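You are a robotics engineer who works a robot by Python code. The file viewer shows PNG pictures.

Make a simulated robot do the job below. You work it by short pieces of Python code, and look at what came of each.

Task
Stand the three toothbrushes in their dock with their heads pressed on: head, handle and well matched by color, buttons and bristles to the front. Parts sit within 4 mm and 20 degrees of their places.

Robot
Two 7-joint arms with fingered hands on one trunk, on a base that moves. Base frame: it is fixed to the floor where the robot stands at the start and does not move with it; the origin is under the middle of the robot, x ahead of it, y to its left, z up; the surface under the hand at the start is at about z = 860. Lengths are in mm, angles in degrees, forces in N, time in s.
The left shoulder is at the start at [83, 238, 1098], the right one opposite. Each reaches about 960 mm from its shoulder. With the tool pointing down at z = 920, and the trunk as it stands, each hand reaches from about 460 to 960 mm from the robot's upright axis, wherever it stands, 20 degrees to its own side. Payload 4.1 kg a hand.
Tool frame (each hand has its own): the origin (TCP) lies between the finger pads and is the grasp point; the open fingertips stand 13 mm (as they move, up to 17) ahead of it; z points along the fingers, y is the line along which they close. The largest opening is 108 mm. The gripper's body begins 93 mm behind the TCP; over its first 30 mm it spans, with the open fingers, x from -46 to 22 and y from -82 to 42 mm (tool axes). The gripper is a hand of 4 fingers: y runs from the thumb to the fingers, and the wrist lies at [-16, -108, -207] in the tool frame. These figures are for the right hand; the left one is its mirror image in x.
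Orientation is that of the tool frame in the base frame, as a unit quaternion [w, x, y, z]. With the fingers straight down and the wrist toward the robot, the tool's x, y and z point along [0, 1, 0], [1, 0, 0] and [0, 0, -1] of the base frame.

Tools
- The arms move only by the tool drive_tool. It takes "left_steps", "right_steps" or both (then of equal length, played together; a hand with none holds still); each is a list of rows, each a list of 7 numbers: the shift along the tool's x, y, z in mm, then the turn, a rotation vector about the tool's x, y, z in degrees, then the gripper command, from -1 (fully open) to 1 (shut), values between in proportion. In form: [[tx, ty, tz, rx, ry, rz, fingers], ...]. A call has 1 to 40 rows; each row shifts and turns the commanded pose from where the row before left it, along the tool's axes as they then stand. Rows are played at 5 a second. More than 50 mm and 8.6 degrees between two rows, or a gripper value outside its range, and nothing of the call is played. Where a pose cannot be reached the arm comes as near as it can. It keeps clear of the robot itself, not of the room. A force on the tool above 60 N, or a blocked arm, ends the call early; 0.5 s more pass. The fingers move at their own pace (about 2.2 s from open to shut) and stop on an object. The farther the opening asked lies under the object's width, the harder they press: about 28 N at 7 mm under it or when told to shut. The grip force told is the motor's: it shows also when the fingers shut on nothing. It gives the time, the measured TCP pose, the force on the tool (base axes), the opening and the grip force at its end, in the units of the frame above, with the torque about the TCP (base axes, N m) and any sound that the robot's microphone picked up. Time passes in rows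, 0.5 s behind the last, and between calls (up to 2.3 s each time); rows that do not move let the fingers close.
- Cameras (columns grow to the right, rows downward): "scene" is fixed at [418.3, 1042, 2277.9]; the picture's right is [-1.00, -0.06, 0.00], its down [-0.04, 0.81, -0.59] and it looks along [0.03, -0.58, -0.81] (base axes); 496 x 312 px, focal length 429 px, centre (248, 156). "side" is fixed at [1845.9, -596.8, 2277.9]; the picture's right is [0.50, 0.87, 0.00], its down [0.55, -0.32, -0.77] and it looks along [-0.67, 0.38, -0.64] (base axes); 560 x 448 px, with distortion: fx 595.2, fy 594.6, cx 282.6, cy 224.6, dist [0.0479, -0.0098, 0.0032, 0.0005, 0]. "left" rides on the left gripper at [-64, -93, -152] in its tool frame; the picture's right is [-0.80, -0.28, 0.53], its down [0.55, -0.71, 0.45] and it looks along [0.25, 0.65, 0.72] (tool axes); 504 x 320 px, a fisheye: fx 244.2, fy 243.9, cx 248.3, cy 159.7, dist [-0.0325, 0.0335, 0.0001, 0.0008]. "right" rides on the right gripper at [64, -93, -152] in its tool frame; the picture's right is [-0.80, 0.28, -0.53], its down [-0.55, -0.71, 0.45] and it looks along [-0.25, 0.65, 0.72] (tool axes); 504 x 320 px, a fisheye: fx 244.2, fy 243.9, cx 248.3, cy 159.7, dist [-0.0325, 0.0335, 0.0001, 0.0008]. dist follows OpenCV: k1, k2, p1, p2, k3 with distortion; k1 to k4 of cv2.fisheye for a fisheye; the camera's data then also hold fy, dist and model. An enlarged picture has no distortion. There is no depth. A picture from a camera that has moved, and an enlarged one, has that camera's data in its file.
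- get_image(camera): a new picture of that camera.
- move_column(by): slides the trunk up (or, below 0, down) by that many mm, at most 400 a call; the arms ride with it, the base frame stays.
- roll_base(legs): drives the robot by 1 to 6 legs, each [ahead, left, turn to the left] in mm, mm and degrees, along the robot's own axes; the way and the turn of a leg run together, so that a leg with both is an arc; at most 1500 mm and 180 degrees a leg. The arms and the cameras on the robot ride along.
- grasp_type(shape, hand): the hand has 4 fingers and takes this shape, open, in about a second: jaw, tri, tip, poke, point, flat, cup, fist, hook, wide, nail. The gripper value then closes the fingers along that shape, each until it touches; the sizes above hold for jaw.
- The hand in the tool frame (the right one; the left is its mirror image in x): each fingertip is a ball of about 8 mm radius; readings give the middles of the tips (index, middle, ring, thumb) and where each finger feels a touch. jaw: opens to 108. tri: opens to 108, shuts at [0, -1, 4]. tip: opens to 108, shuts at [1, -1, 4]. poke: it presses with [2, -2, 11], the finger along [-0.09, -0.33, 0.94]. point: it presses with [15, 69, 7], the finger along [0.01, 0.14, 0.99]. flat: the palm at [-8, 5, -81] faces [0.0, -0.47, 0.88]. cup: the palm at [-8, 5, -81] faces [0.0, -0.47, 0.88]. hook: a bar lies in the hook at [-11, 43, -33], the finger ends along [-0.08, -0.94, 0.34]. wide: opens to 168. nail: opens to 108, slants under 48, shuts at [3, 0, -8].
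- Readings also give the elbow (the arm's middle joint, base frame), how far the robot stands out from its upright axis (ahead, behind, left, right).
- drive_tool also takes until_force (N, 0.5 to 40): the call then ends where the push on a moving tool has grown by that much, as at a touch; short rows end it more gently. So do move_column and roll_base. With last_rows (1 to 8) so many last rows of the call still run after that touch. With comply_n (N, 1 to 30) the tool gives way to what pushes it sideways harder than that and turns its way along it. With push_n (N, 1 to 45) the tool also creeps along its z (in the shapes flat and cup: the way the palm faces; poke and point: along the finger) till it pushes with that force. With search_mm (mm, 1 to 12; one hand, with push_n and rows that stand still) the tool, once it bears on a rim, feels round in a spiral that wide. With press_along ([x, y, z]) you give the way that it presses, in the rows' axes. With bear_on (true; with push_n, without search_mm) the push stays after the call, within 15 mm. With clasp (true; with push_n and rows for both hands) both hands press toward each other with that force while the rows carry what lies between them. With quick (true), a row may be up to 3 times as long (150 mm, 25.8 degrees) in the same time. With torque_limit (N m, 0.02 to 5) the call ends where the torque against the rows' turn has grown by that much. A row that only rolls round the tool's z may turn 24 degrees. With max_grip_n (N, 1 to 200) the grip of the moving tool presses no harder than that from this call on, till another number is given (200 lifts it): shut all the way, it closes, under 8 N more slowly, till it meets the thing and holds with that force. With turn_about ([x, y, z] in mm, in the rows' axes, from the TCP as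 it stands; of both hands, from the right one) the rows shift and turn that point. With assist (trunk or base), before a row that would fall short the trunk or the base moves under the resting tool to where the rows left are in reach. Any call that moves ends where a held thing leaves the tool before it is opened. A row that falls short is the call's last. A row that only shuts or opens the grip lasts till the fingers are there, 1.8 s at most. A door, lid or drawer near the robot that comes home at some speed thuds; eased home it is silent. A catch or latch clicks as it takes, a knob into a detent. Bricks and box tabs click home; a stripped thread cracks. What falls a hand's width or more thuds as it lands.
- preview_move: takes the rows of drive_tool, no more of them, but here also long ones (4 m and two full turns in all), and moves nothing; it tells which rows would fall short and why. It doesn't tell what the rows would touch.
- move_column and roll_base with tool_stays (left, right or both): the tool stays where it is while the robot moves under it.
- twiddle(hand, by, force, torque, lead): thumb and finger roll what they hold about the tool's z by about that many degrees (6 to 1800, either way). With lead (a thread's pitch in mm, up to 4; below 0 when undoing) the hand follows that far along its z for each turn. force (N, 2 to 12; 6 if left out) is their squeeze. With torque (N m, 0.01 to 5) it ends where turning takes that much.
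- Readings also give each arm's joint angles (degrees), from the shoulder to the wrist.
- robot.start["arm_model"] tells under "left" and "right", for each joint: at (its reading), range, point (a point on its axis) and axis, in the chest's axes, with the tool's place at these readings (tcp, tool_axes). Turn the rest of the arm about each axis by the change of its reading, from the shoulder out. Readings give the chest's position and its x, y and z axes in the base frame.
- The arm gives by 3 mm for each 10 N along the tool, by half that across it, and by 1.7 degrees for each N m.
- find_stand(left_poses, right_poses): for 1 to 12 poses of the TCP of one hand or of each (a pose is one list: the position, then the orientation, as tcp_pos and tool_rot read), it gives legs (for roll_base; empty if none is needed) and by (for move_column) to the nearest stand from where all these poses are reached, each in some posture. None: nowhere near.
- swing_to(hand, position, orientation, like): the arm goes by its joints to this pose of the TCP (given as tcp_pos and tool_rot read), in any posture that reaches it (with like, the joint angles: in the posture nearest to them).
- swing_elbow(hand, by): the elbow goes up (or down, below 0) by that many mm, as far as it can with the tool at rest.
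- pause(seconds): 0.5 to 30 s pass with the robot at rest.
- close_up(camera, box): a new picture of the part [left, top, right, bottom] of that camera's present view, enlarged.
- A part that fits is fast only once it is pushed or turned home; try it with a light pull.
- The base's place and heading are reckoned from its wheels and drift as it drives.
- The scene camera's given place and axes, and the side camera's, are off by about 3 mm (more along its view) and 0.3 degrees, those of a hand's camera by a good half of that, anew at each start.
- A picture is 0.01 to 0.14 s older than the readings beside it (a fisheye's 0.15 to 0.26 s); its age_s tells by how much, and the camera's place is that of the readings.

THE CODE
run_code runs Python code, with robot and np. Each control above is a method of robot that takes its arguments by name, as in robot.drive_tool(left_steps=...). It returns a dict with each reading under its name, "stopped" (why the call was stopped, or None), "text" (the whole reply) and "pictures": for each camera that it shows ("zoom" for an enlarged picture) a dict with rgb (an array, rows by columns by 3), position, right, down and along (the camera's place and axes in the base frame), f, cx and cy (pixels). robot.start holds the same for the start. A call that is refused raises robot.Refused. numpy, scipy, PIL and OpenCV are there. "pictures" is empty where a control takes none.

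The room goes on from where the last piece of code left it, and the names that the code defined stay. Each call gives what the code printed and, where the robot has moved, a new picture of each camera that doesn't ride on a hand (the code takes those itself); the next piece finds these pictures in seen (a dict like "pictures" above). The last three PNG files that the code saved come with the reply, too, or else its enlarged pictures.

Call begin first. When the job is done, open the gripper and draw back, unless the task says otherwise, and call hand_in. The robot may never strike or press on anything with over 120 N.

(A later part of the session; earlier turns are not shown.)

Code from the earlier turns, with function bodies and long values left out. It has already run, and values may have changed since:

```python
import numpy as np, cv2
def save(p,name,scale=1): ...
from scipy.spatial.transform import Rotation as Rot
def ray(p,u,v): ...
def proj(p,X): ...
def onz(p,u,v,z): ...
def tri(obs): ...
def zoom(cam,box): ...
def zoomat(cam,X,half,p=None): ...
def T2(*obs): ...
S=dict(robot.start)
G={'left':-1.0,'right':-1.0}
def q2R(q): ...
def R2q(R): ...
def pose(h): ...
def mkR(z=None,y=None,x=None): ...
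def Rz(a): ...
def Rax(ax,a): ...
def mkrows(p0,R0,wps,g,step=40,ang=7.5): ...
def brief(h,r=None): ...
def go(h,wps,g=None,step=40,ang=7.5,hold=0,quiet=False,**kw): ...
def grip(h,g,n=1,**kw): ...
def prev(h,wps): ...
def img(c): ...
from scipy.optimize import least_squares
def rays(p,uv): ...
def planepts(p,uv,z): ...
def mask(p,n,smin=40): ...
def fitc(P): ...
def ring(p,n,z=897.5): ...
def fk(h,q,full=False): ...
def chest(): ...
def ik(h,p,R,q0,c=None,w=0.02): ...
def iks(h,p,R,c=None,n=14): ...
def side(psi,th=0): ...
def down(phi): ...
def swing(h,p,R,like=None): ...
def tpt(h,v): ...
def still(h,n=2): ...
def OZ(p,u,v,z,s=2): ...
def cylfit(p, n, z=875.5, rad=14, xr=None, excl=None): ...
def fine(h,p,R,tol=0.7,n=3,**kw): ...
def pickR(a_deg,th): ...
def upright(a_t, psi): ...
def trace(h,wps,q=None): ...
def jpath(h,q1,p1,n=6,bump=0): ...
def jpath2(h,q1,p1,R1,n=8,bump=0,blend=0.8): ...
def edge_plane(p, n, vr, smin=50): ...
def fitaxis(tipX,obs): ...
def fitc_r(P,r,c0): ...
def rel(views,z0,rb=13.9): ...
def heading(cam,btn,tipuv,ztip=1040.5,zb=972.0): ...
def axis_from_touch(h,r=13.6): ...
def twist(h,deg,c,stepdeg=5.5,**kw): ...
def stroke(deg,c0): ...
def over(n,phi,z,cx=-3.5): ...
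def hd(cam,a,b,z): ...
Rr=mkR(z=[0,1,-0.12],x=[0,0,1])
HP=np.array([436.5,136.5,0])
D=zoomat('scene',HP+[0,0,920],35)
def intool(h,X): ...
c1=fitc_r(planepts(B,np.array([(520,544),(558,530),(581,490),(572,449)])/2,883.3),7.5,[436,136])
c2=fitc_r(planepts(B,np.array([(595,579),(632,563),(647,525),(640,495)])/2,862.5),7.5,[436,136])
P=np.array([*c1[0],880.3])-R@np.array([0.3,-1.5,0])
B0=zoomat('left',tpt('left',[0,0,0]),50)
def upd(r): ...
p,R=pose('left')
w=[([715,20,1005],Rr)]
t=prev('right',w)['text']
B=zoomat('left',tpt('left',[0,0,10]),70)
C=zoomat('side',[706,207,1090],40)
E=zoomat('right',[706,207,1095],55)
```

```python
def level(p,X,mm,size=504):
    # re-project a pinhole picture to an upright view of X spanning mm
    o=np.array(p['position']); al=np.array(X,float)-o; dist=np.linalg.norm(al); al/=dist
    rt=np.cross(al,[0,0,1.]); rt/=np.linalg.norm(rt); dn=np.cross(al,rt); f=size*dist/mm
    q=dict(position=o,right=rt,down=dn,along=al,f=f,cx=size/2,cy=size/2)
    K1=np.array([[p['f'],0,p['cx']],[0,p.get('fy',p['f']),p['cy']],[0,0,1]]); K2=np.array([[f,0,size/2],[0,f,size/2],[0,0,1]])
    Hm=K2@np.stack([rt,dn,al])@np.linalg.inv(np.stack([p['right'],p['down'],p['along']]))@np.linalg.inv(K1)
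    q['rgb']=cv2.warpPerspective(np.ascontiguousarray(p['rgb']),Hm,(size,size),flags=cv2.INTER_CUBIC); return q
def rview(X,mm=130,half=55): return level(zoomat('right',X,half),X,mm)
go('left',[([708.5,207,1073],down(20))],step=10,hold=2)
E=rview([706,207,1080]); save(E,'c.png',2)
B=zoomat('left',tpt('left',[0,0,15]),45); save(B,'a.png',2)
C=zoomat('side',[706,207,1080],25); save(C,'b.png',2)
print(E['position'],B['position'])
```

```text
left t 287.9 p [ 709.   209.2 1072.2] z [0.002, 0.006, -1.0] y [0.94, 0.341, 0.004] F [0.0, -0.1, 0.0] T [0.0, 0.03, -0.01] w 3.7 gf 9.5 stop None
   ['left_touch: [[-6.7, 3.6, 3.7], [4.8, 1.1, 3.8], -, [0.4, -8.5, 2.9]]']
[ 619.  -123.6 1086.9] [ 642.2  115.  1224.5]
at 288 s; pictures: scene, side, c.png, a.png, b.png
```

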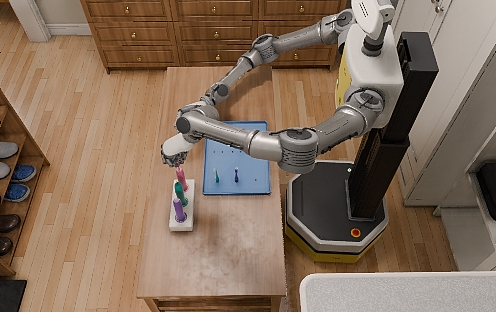

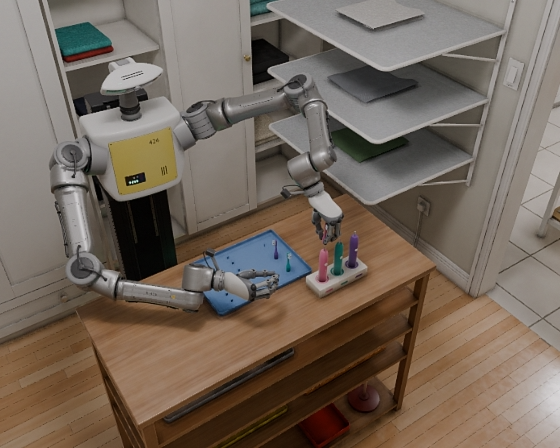

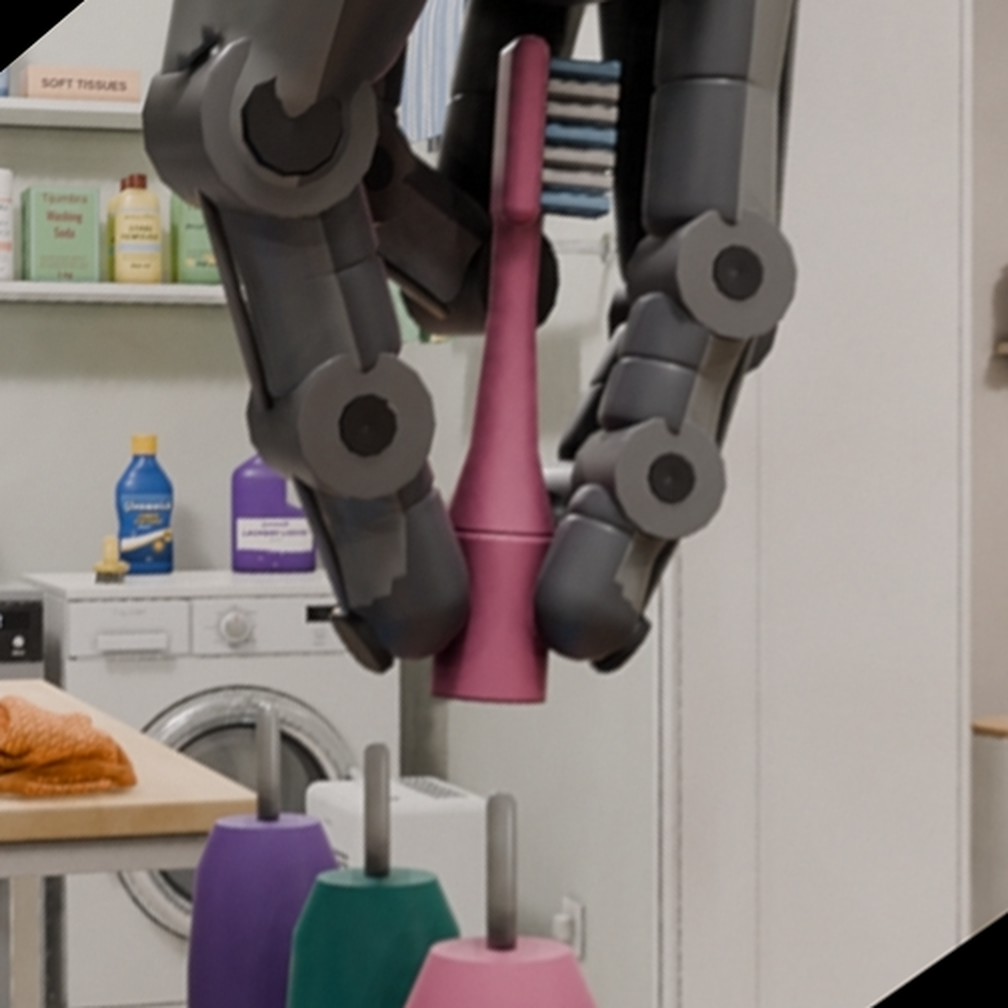

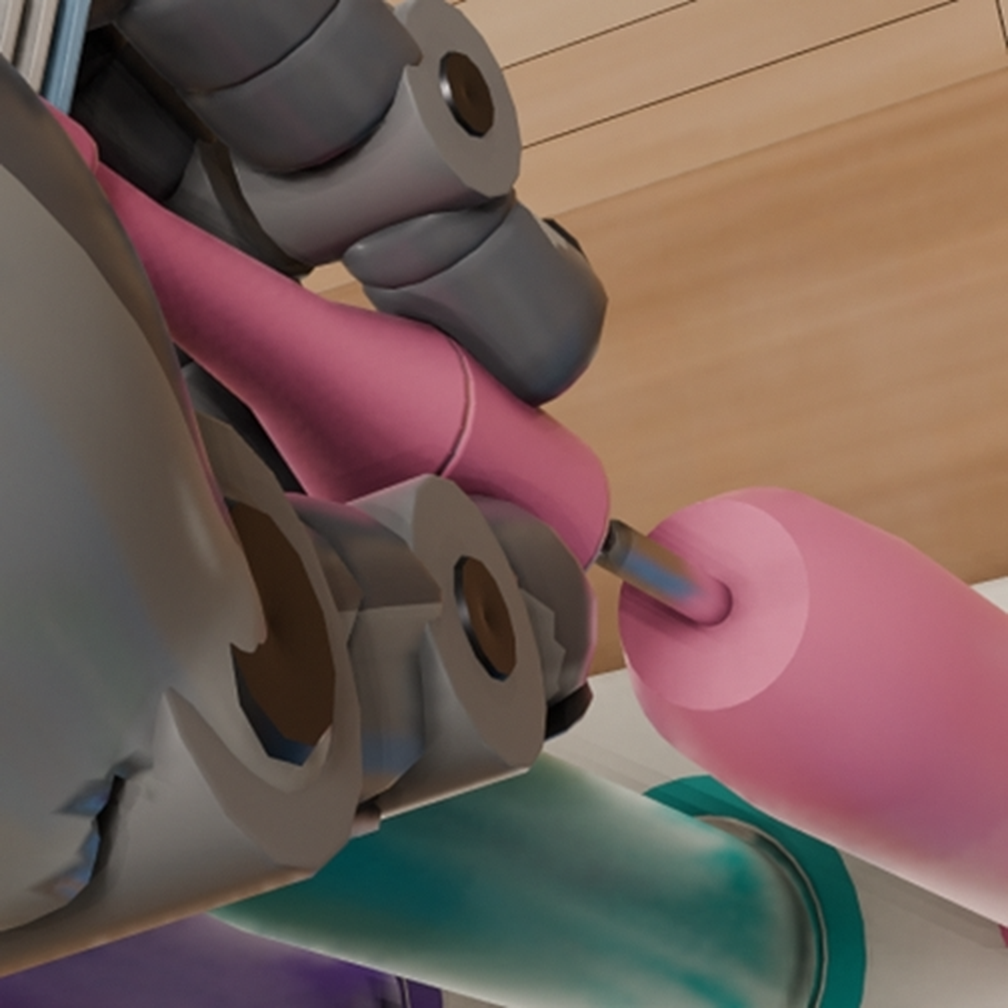

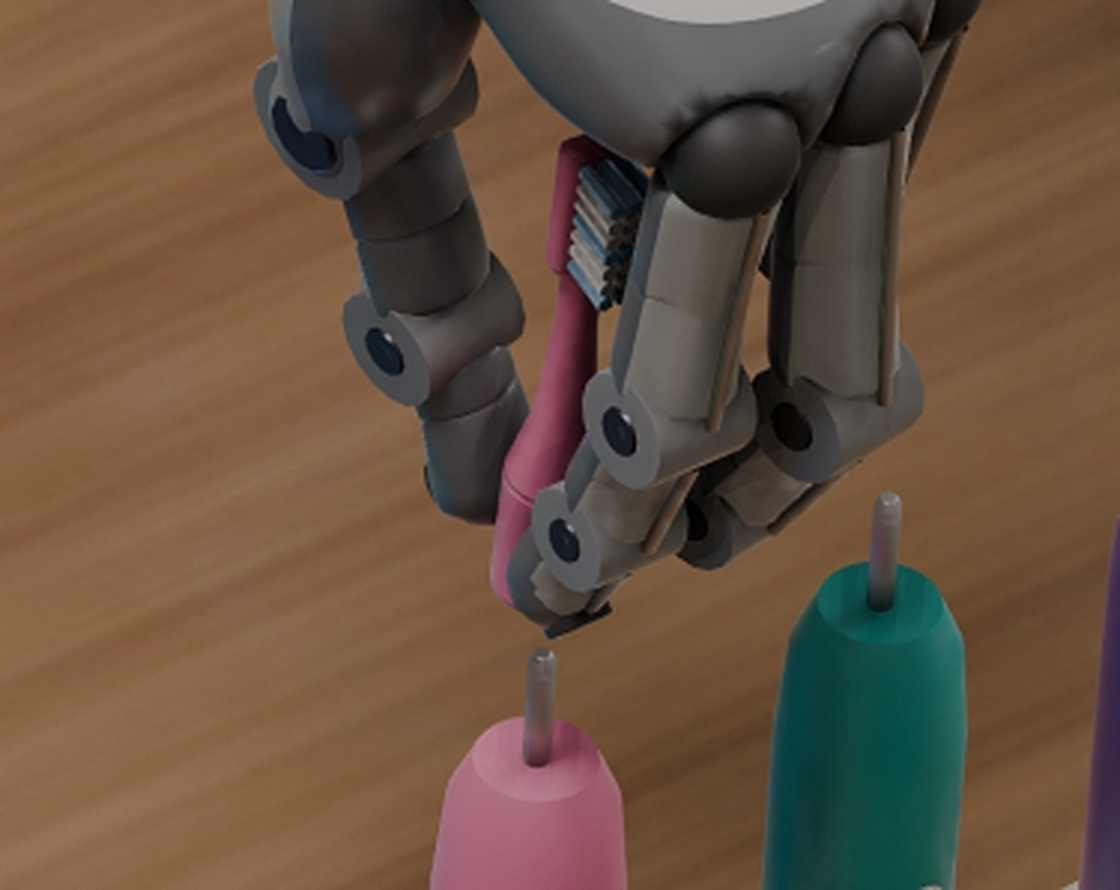

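```python
def shiftcam(cam,X,uv):
    o,d=ray(cam,uv[0]/2,uv[1]/2); v=np.array(X)-o; q=dict(cam); q['position']=np.array(cam['position'])+(v-d*(v@d)); return q
def fithead(SH,obs,z0):
    # SH: handle's top centre; obs: list of (cam, pin base uv, items)
    cams=[shiftcam(c,SH,uv) for c,uv,_ in obs]
    def f(x):
        F=x[:3]; a=np.array([x[3],x[4],1]); a/=np.linalg.norm(a); e=[]
        for cam,(_,_,items) in zip(cams,obs):
            for it in items:
                o,d=ray(cam,it[1][0]/2,it[1][1]/2)
                if it[0]=='circ':
                    c=F+a*it[2]; X=o+d*((c-o)@a)/(d@a); e.append(np.linalg.norm(X-c)-7.5)
                elif it[0]=='edge':   # signed: + right of the axis in the picture
                    n=np.cross(d,a); n/=np.linalg.norm(n); e.append((o-F)@n-it[2])
                elif it[0]=='pt':
                    v=F+a*it[2]-o; w=v-d*(v@d); e+= [w@cam['right'],w@cam['down']]
        return e
    s=least_squares(f,[SH[0],SH[1],z0,0,0]); a=np.array([s.x[3],s.x[4],1]); a/=np.linalg.norm(a)
    print('foot-SH',s.x[:3]-SH,'tilt deg',np.degrees(a[:2]),'res',np.round(s.fun,1)); return s.x[:3],a
SH=np.array([706.5,207.2,1021.2])
F_,a_=fithead(SH,[(E,(501,945),[('pt',(489.5,698),0),('pt',(501,532),21),('edge',(517,232),0),('edge',(525,45),0)]),
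  (C,(537,758),[('edge',(490,583),-7.5),('edge',(502,478),-7.5),('edge',(577,300),0)]),
  (B,(712,602),[('circ',u,0) for u in [(597,456),(608,490),(604,535),(588,566)]]+[('circ',u,21) for u in [(455,343),(470,375),(472,410),(462,448),(443,474)]])],1053)
print(hd(C,(590,168),(622,197),1134), hd(C,(574,262),(606,303),1113))
```

```text
foot-SH [-1.4  0.5 32.2] tilt deg [ 3.3 -0. ] res [ 0.  -0.1 -0.3  0.4  0.1 -0.2 -0.1  0.1  0.3 -0.2 -0.2 -0.  -0.  -0.
  0.1  0.2  0.3  0.1]
(3.1, 7.3) (-5.8, 9.5)
at 288 s; pictures: none, as the robot has not moved
```

```python
def align(F,a,SH,gap,yaw=0):
    p,R=pose('left'); ax=np.cross(a,[0,0,1.]); Q=Rz(yaw)@Rot.from_rotvec(ax/np.linalg.norm(ax)*np.arcsin(np.linalg.norm(ax))).as_matrix()
    return SH+[0,0,gap]+Q@(p-F), Q@R
tg,Rg=align(F_,a_,SH,23,3); print(tg)
fine('left',tg,Rg,tol=0.6,step=5,n=3)
def views(SH):
    global E,B,C
    E=rview(SH+[0,0,50],mm=120); save(E,'c.png',2)
    B=zoomat('left',tpt('left',[0,0,15]),45); save(B,'a.png',2)
    C=zoomat('side',SH+[0,0,50],25); save(C,'b.png',2)
views(SH)
```

```text
[ 709.2  208.8 1063.2]
left t 290.8 p [ 709.8  209.5 1062.4] z [0.058, 0.015, -0.998] y [0.919, 0.389, 0.059] F [-0.8, -0.2, 0.6] T [-0.02, 0.07, 0.03] w 4.4 gf 9.6 stop None
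at 291 s; pictures: scene, side, c.png, a.png, b.png
```

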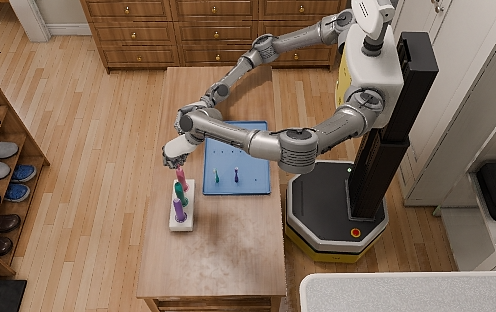

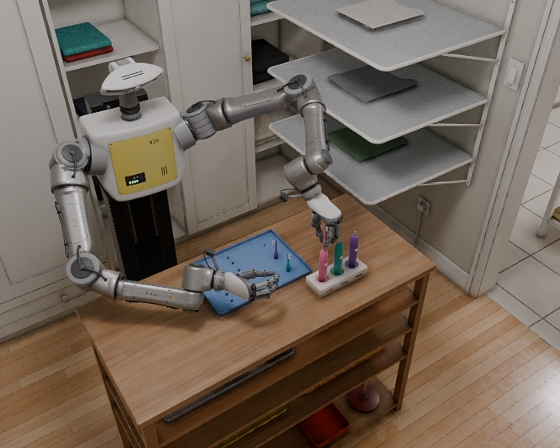

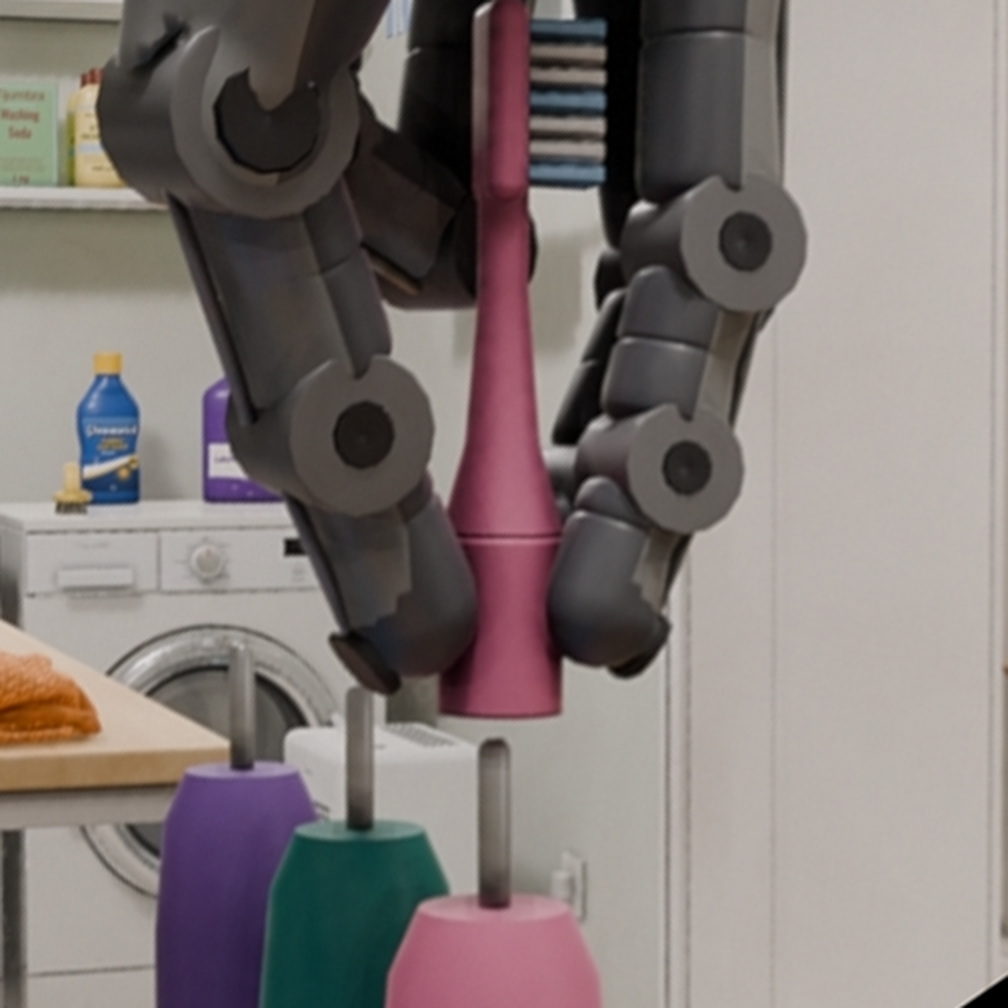

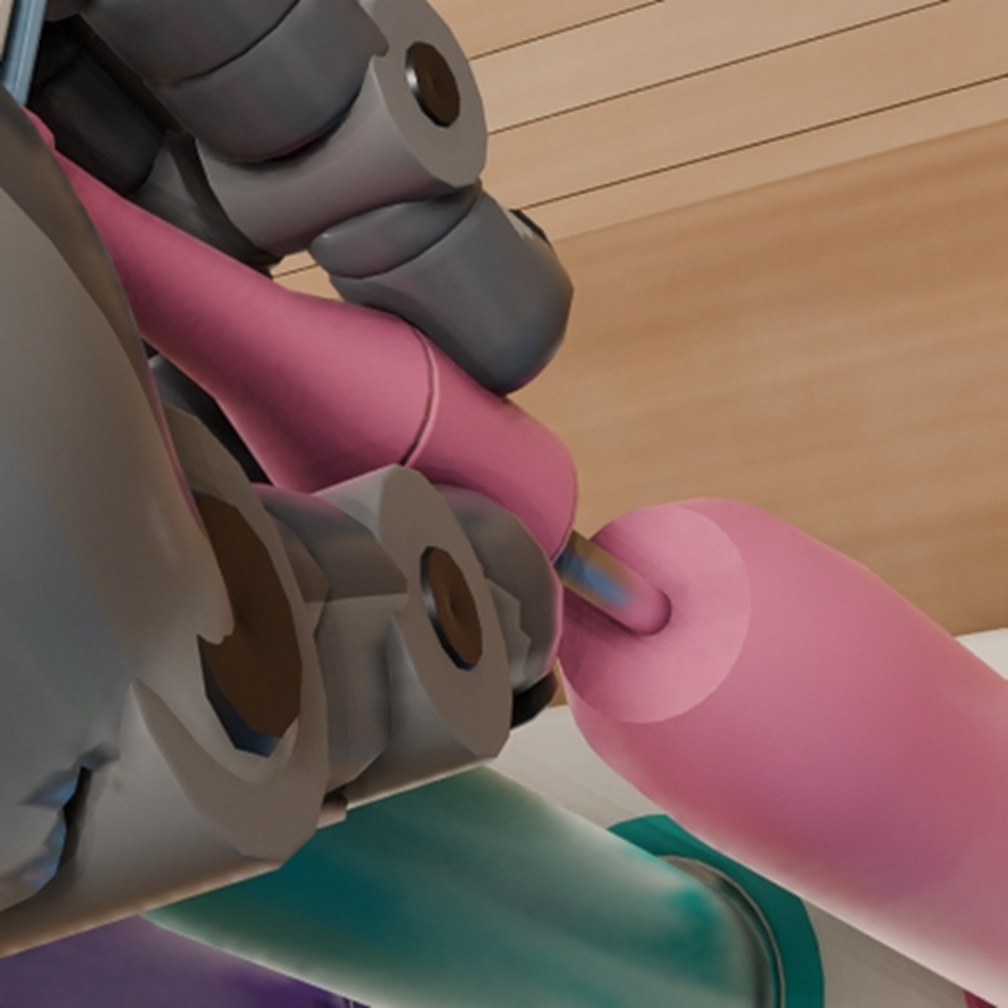

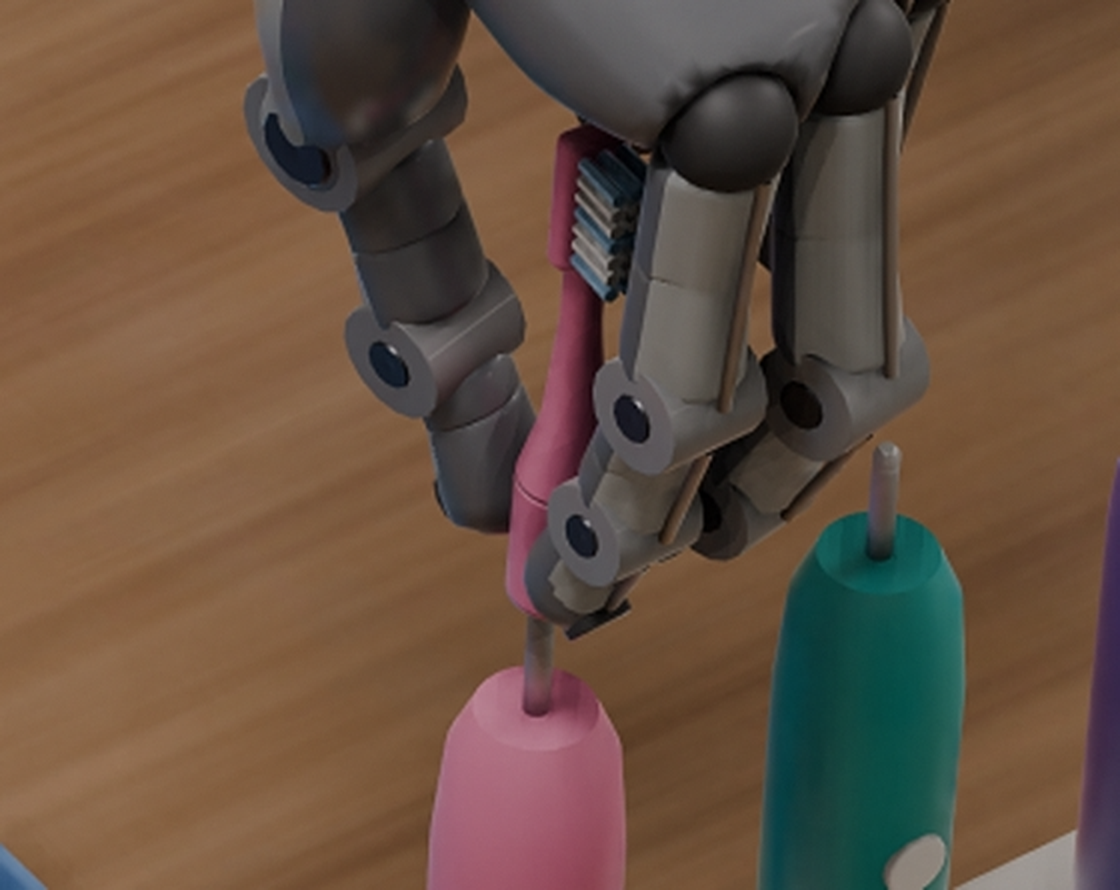

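```python
F_,a_=fithead(SH,[(E,(494.5,904),[('pt',(501.5,712),0),('pt',(504,534),21),('edge',(503,215),0),('edge',(501,15),0)]),
  (C,(536,708),[('edge',(506,588),-7.5),('edge',(514,478),-7.5),('edge',(581,300),0)]),
  (B,(650,612),[('circ',u,0) for u in [(564,446),(577,480),(573,525),(557,556)]]+[('circ',u,21) for u in [(418,330),(434,362),(436,397),(426,436),(407,462)]])],1044)
p,R=pose('left'); d=SH-F_; d[2]=0
if np.linalg.norm(d)<2.5:
    r=go('left',[(p+d+[0,0,-1.5],R),(p+d+[0,0,-14],R)],step=1.5,until_force=3,hold=1)
views(SH)
```

```text
foot-SH [ 1.4  1.9 23.1] tilt deg [0.1 0.4] res [ 0.1 -0.2 -0.2  0.3  0.1 -0.2 -0.1  0.   0.1 -0.2 -0.1  0.   0.   0.1
  0.1  0.1  0.2 -0.1]
left t 293.6 p [ 706.8  208.  1052.7] z [0.058, 0.015, -0.998] y [0.919, 0.389, 0.059] F [-0.1, 0.8, 0.0] T [0.01, 0.03, -0.01] w 3.5 gf 14.1 stop stopped in row 11 (left hand): the force on the tool changed by as much as was asked; the commanded pose now lies on the row's line, as far along as the tool got
   ['left_touch: [[-5.8, 4.0, 5.4], [5.6, 2.1, 3.8], -, [0.0, -8.4, 3.2]]']
at 294 s; pictures: scene, side, c.png, a.png, b.png
```

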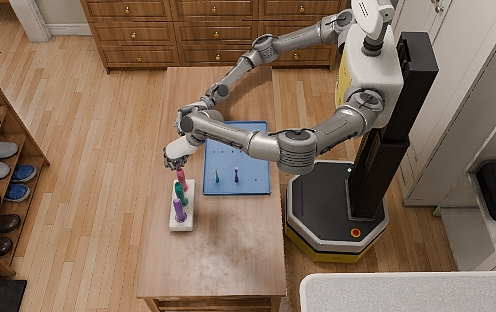

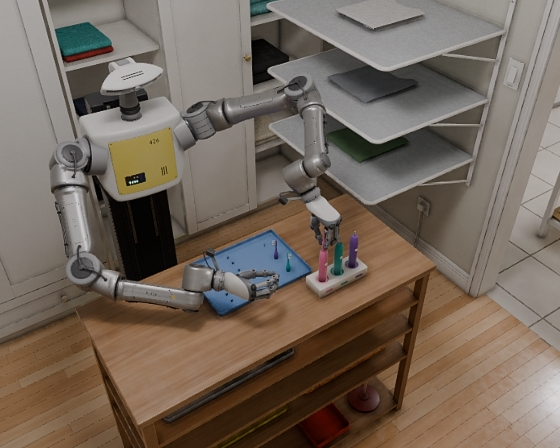

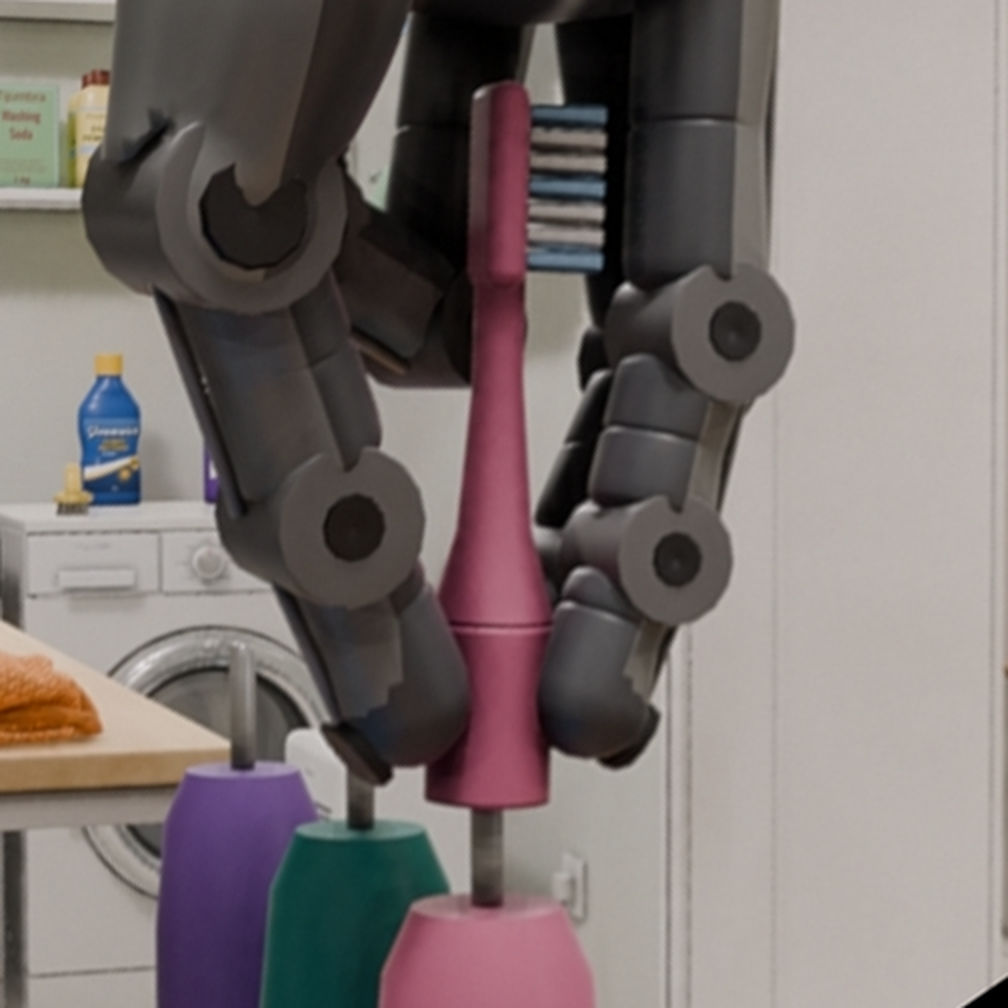

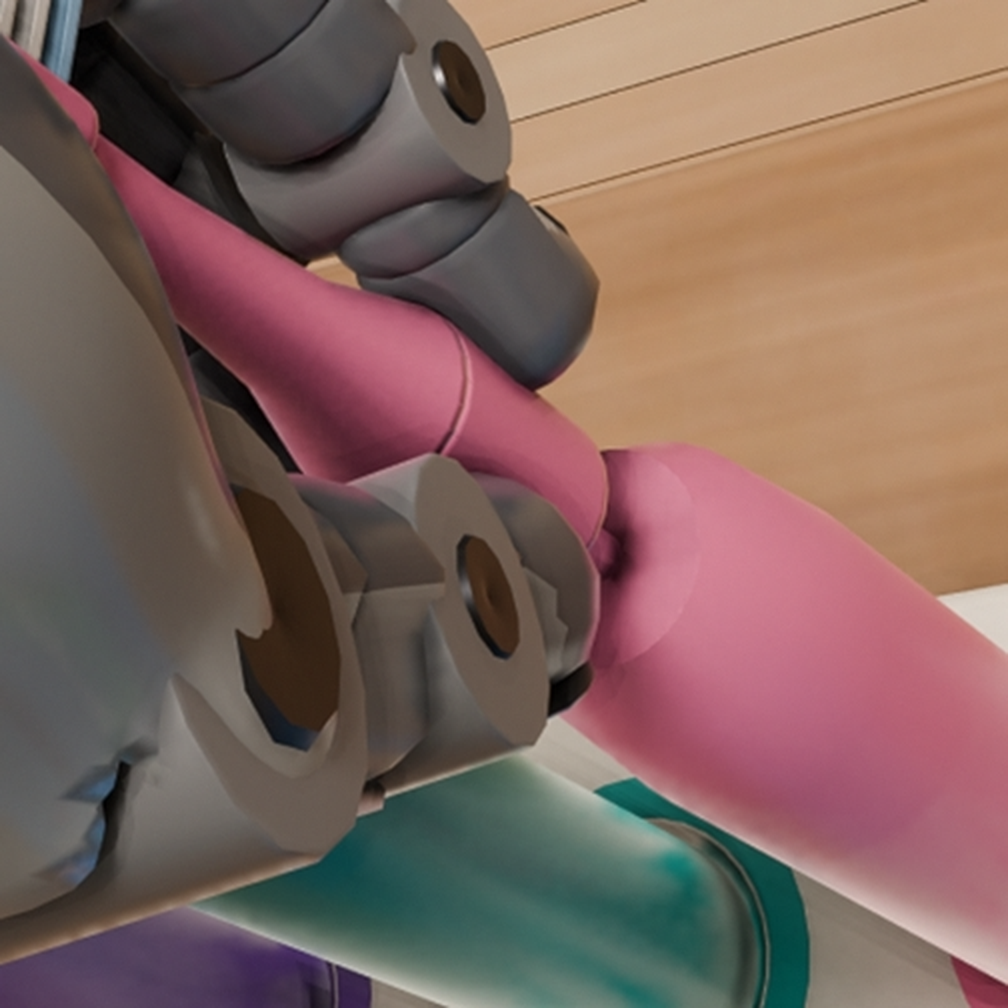

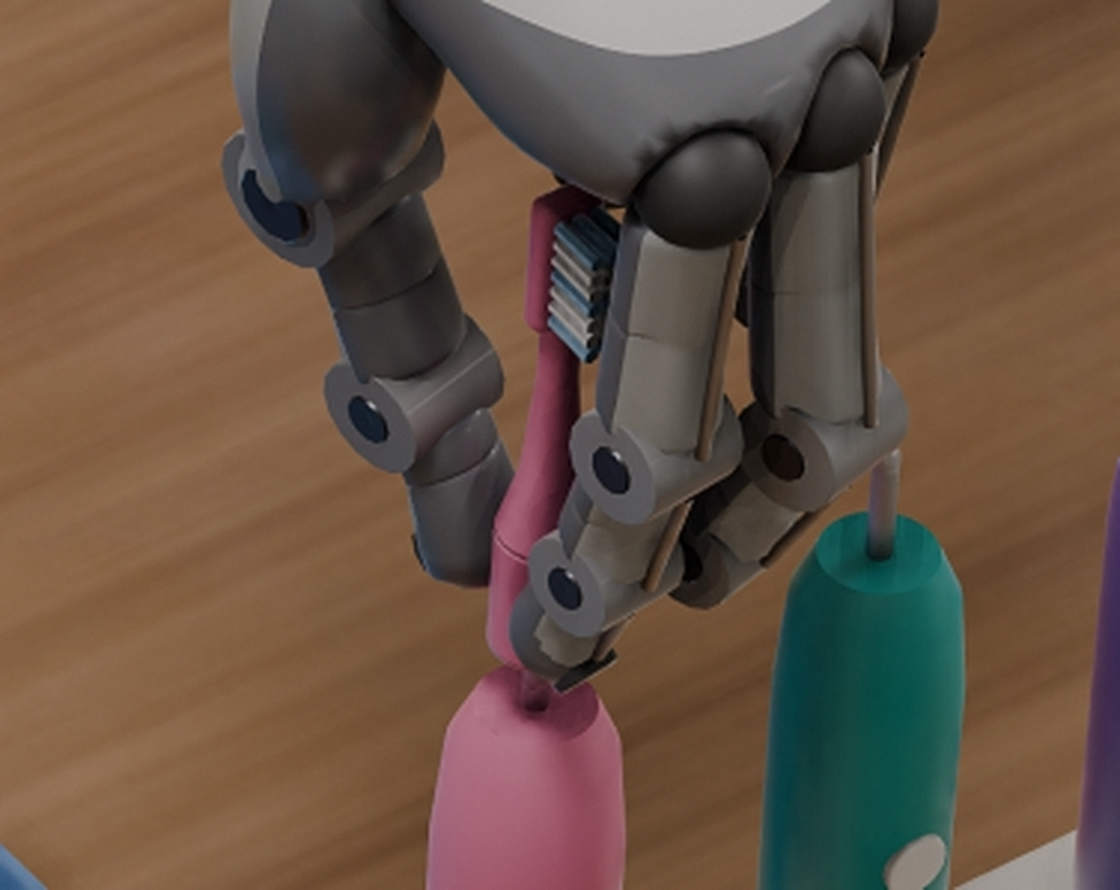

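```python
def push(h,dz,n,**kw):
    p,R=pose(h); t=R.T@np.array([0,0,-dz/n])
    r=upd(robot.drive_tool(**{h+'_steps':[[*map(float,t),0,0,0,G[h]]]*n},**kw)); brief(h); return r
grip('left',1.0,n=2,max_grip_n=20)
for i in range(4):
    r=push('left',3,3,until_force=14); print(S.get('left_touch'))
    if r['stopped'] or S['left_contact_force'][2]>18: break
views(SH)
```

```text
left t 294.4 p [ 706.8  208.1 1052.7] z [0.058, 0.015, -0.998] y [0.919, 0.389, 0.059] F [0.2, 0.0, -1.3] T [0.02, 0.0, -0.02] w 3.8 gf 14.1 stop None
left t 295.7 p [ 706.7  207.7 1050.7] z [0.059, 0.013, -0.998] y [0.919, 0.389, 0.06] F [0.0, 0.5, 1.7] T [-0.02, 0.01, 0.0] w 1.4 gf 13.7 stop None
[[-8.8, 5.0, 4.2], [3.8, 0.5, 2.1], None, [-1.6, -4.4, 1.7]]
left t 296.8 p [ 708.7  208.  1048.6] z [0.06, 0.015, -0.998] y [0.919, 0.389, 0.062] F [0.0, 0.3, 4.0] T [-0.04, 0.02, 0.02] w 0.8 gf 19.7 stop None
[[-9.0, 6.6, 5.2], [4.0, 0.3, 2.5], None, [-2.0, -4.5, 2.3]]
left t 297.9 p [ 707.1  206.9 1047.4] z [0.061, 0.012, -0.998] y [0.92, 0.388, 0.061] F [0.6, -0.9, 6.5] T [-0.05, -0.04, 0.0] w 0.2 gf 20.0 stop None
[[-7.1, 7.1, 6.4], [4.1, 1.0, 2.5], None, [-1.1, -4.2, 2.0]]
left t 299.0 p [ 707.2  206.5 1045.1] z [0.061, 0.012, -0.998] y [0.92, 0.388, 0.061] F [0.5, -0.6, 7.0] T [-0.08, -0.04, -0.04] w 0.2 gf 20.2 stop None
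[[-6.8, 7.8, 6.6], [5.4, 1.2, 2.1], None, [-1.1, -2.4, 1.9]]
at 299 s; pictures: scene, side, c.png, a.png, b.png
```

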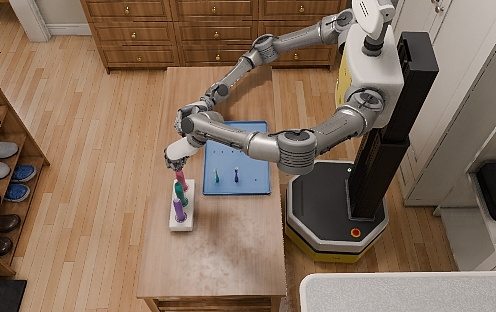

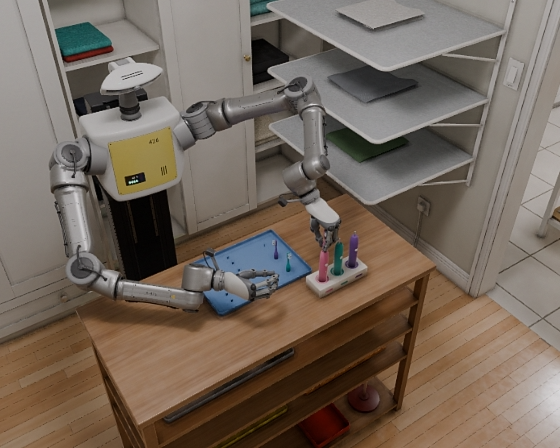

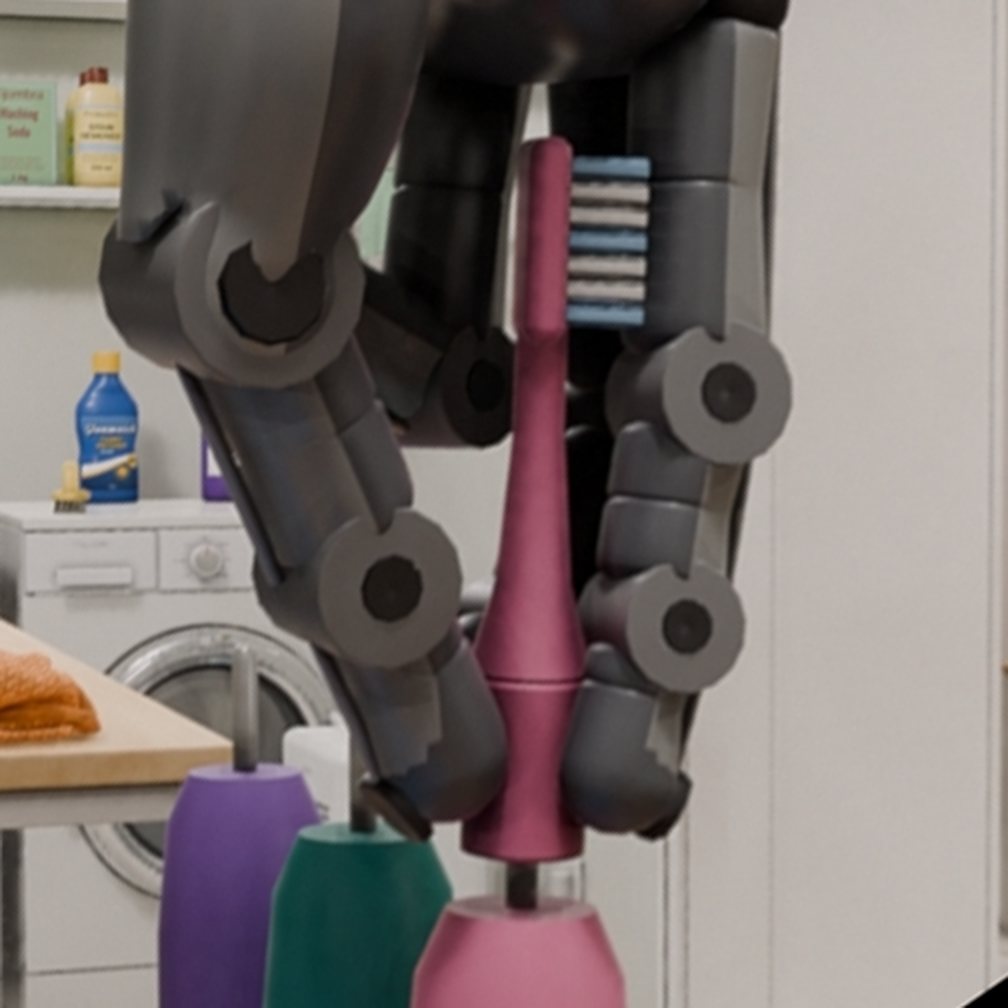

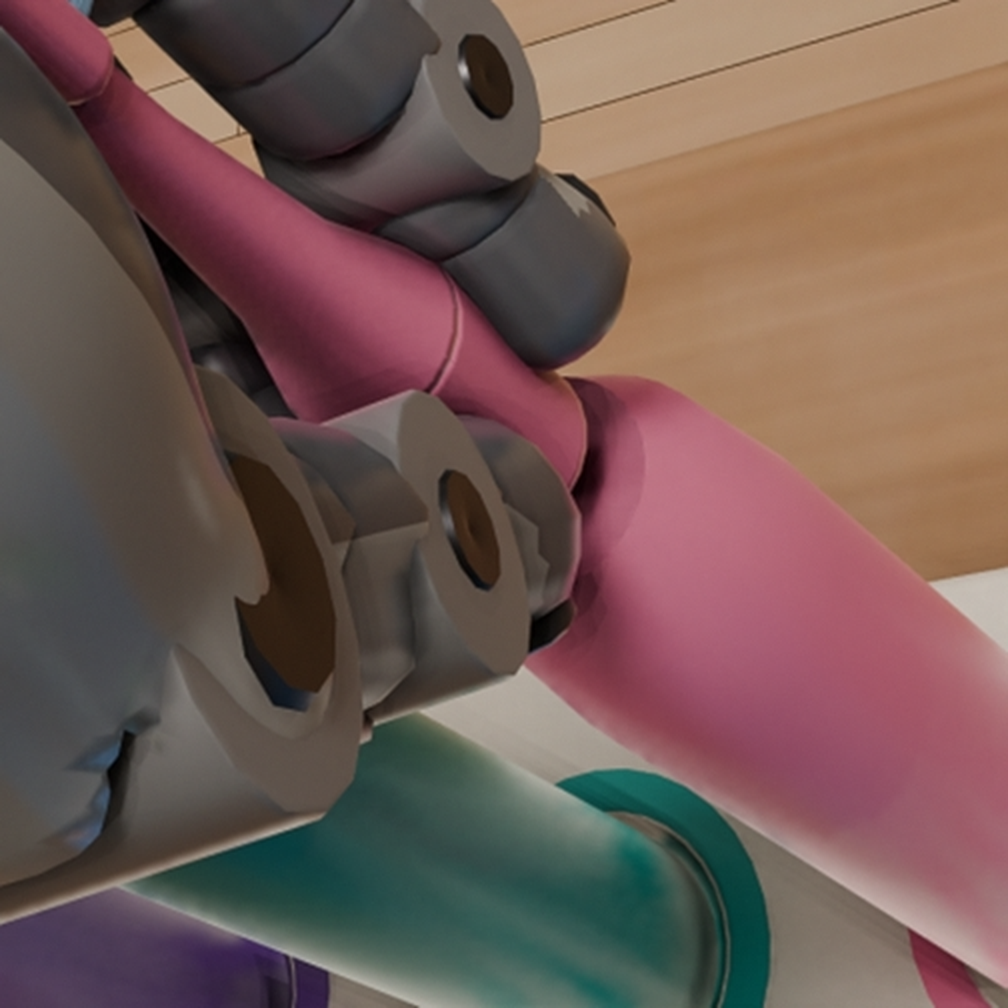

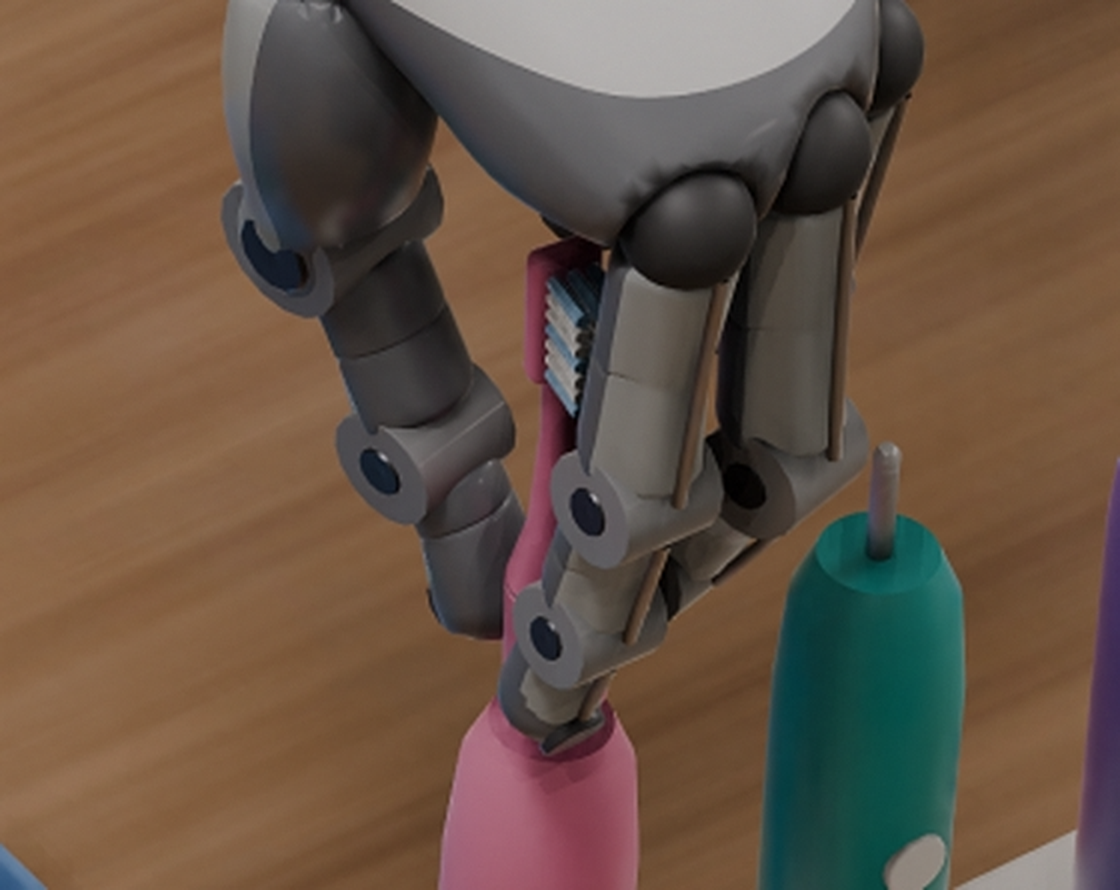

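```python
r=upd(robot.drive_tool(left_steps=[[0,-1.0,0,0,0,0,1.0]]*3)); brief('left')
for i in range(3):
    r=push('left',3,3,until_force=14); print(S.get('left_touch'))
    if r['stopped'] or S['left_contact_force'][2]>18: break
views(SH)
```

```text
left t 300.1 p [ 704.4  204.9 1043.1] z [0.054, 0.012, -0.998] y [0.921, 0.387, 0.054] F [-2.4, -0.1, 4.7] T [-0.06, 0.24, -0.02] w 0.2 gf 19.8 stop None
left t 301.2 p [ 702.6  205.2 1042.4] z [0.054, 0.012, -0.998] y [0.921, 0.387, 0.054] F [-2.2, -0.5, 9.5] T [-0.01, 0.26, 0.01] w 0.2 gf 20.1 stop None
[[-7.7, 7.0, -6.6], [5.4, 5.1, -3.3], None, [-0.2, -1.6, 1.8]]
left t 302.3 p [ 703.8  204.1 1041.2] z [0.054, 0.012, -0.998] y [0.921, 0.387, 0.054] F [-2.2, -0.2, 12.9] T [0.0, 0.24, -0.04] w 0.2 gf 19.7 stop None
[[-8.8, 7.3, -7.2], [5.2, 5.6, -3.6], None, [-1.5, -1.3, 2.2]]
left t 303.4 p [ 703.3  203.7 1041. ] z [0.059, 0.013, -0.998] y [0.92, 0.387, 0.06] F [-2.3, -0.4, 17.6] T [-0.02, 0.18, -0.03] w 0.2 gf 19.9 stop None
[[-8.2, 7.9, -5.8], [6.0, 5.8, -4.5], None, [-0.9, -1.9, 1.4]]
at 303 s; pictures: scene, side, c.png, a.png, b.png
```

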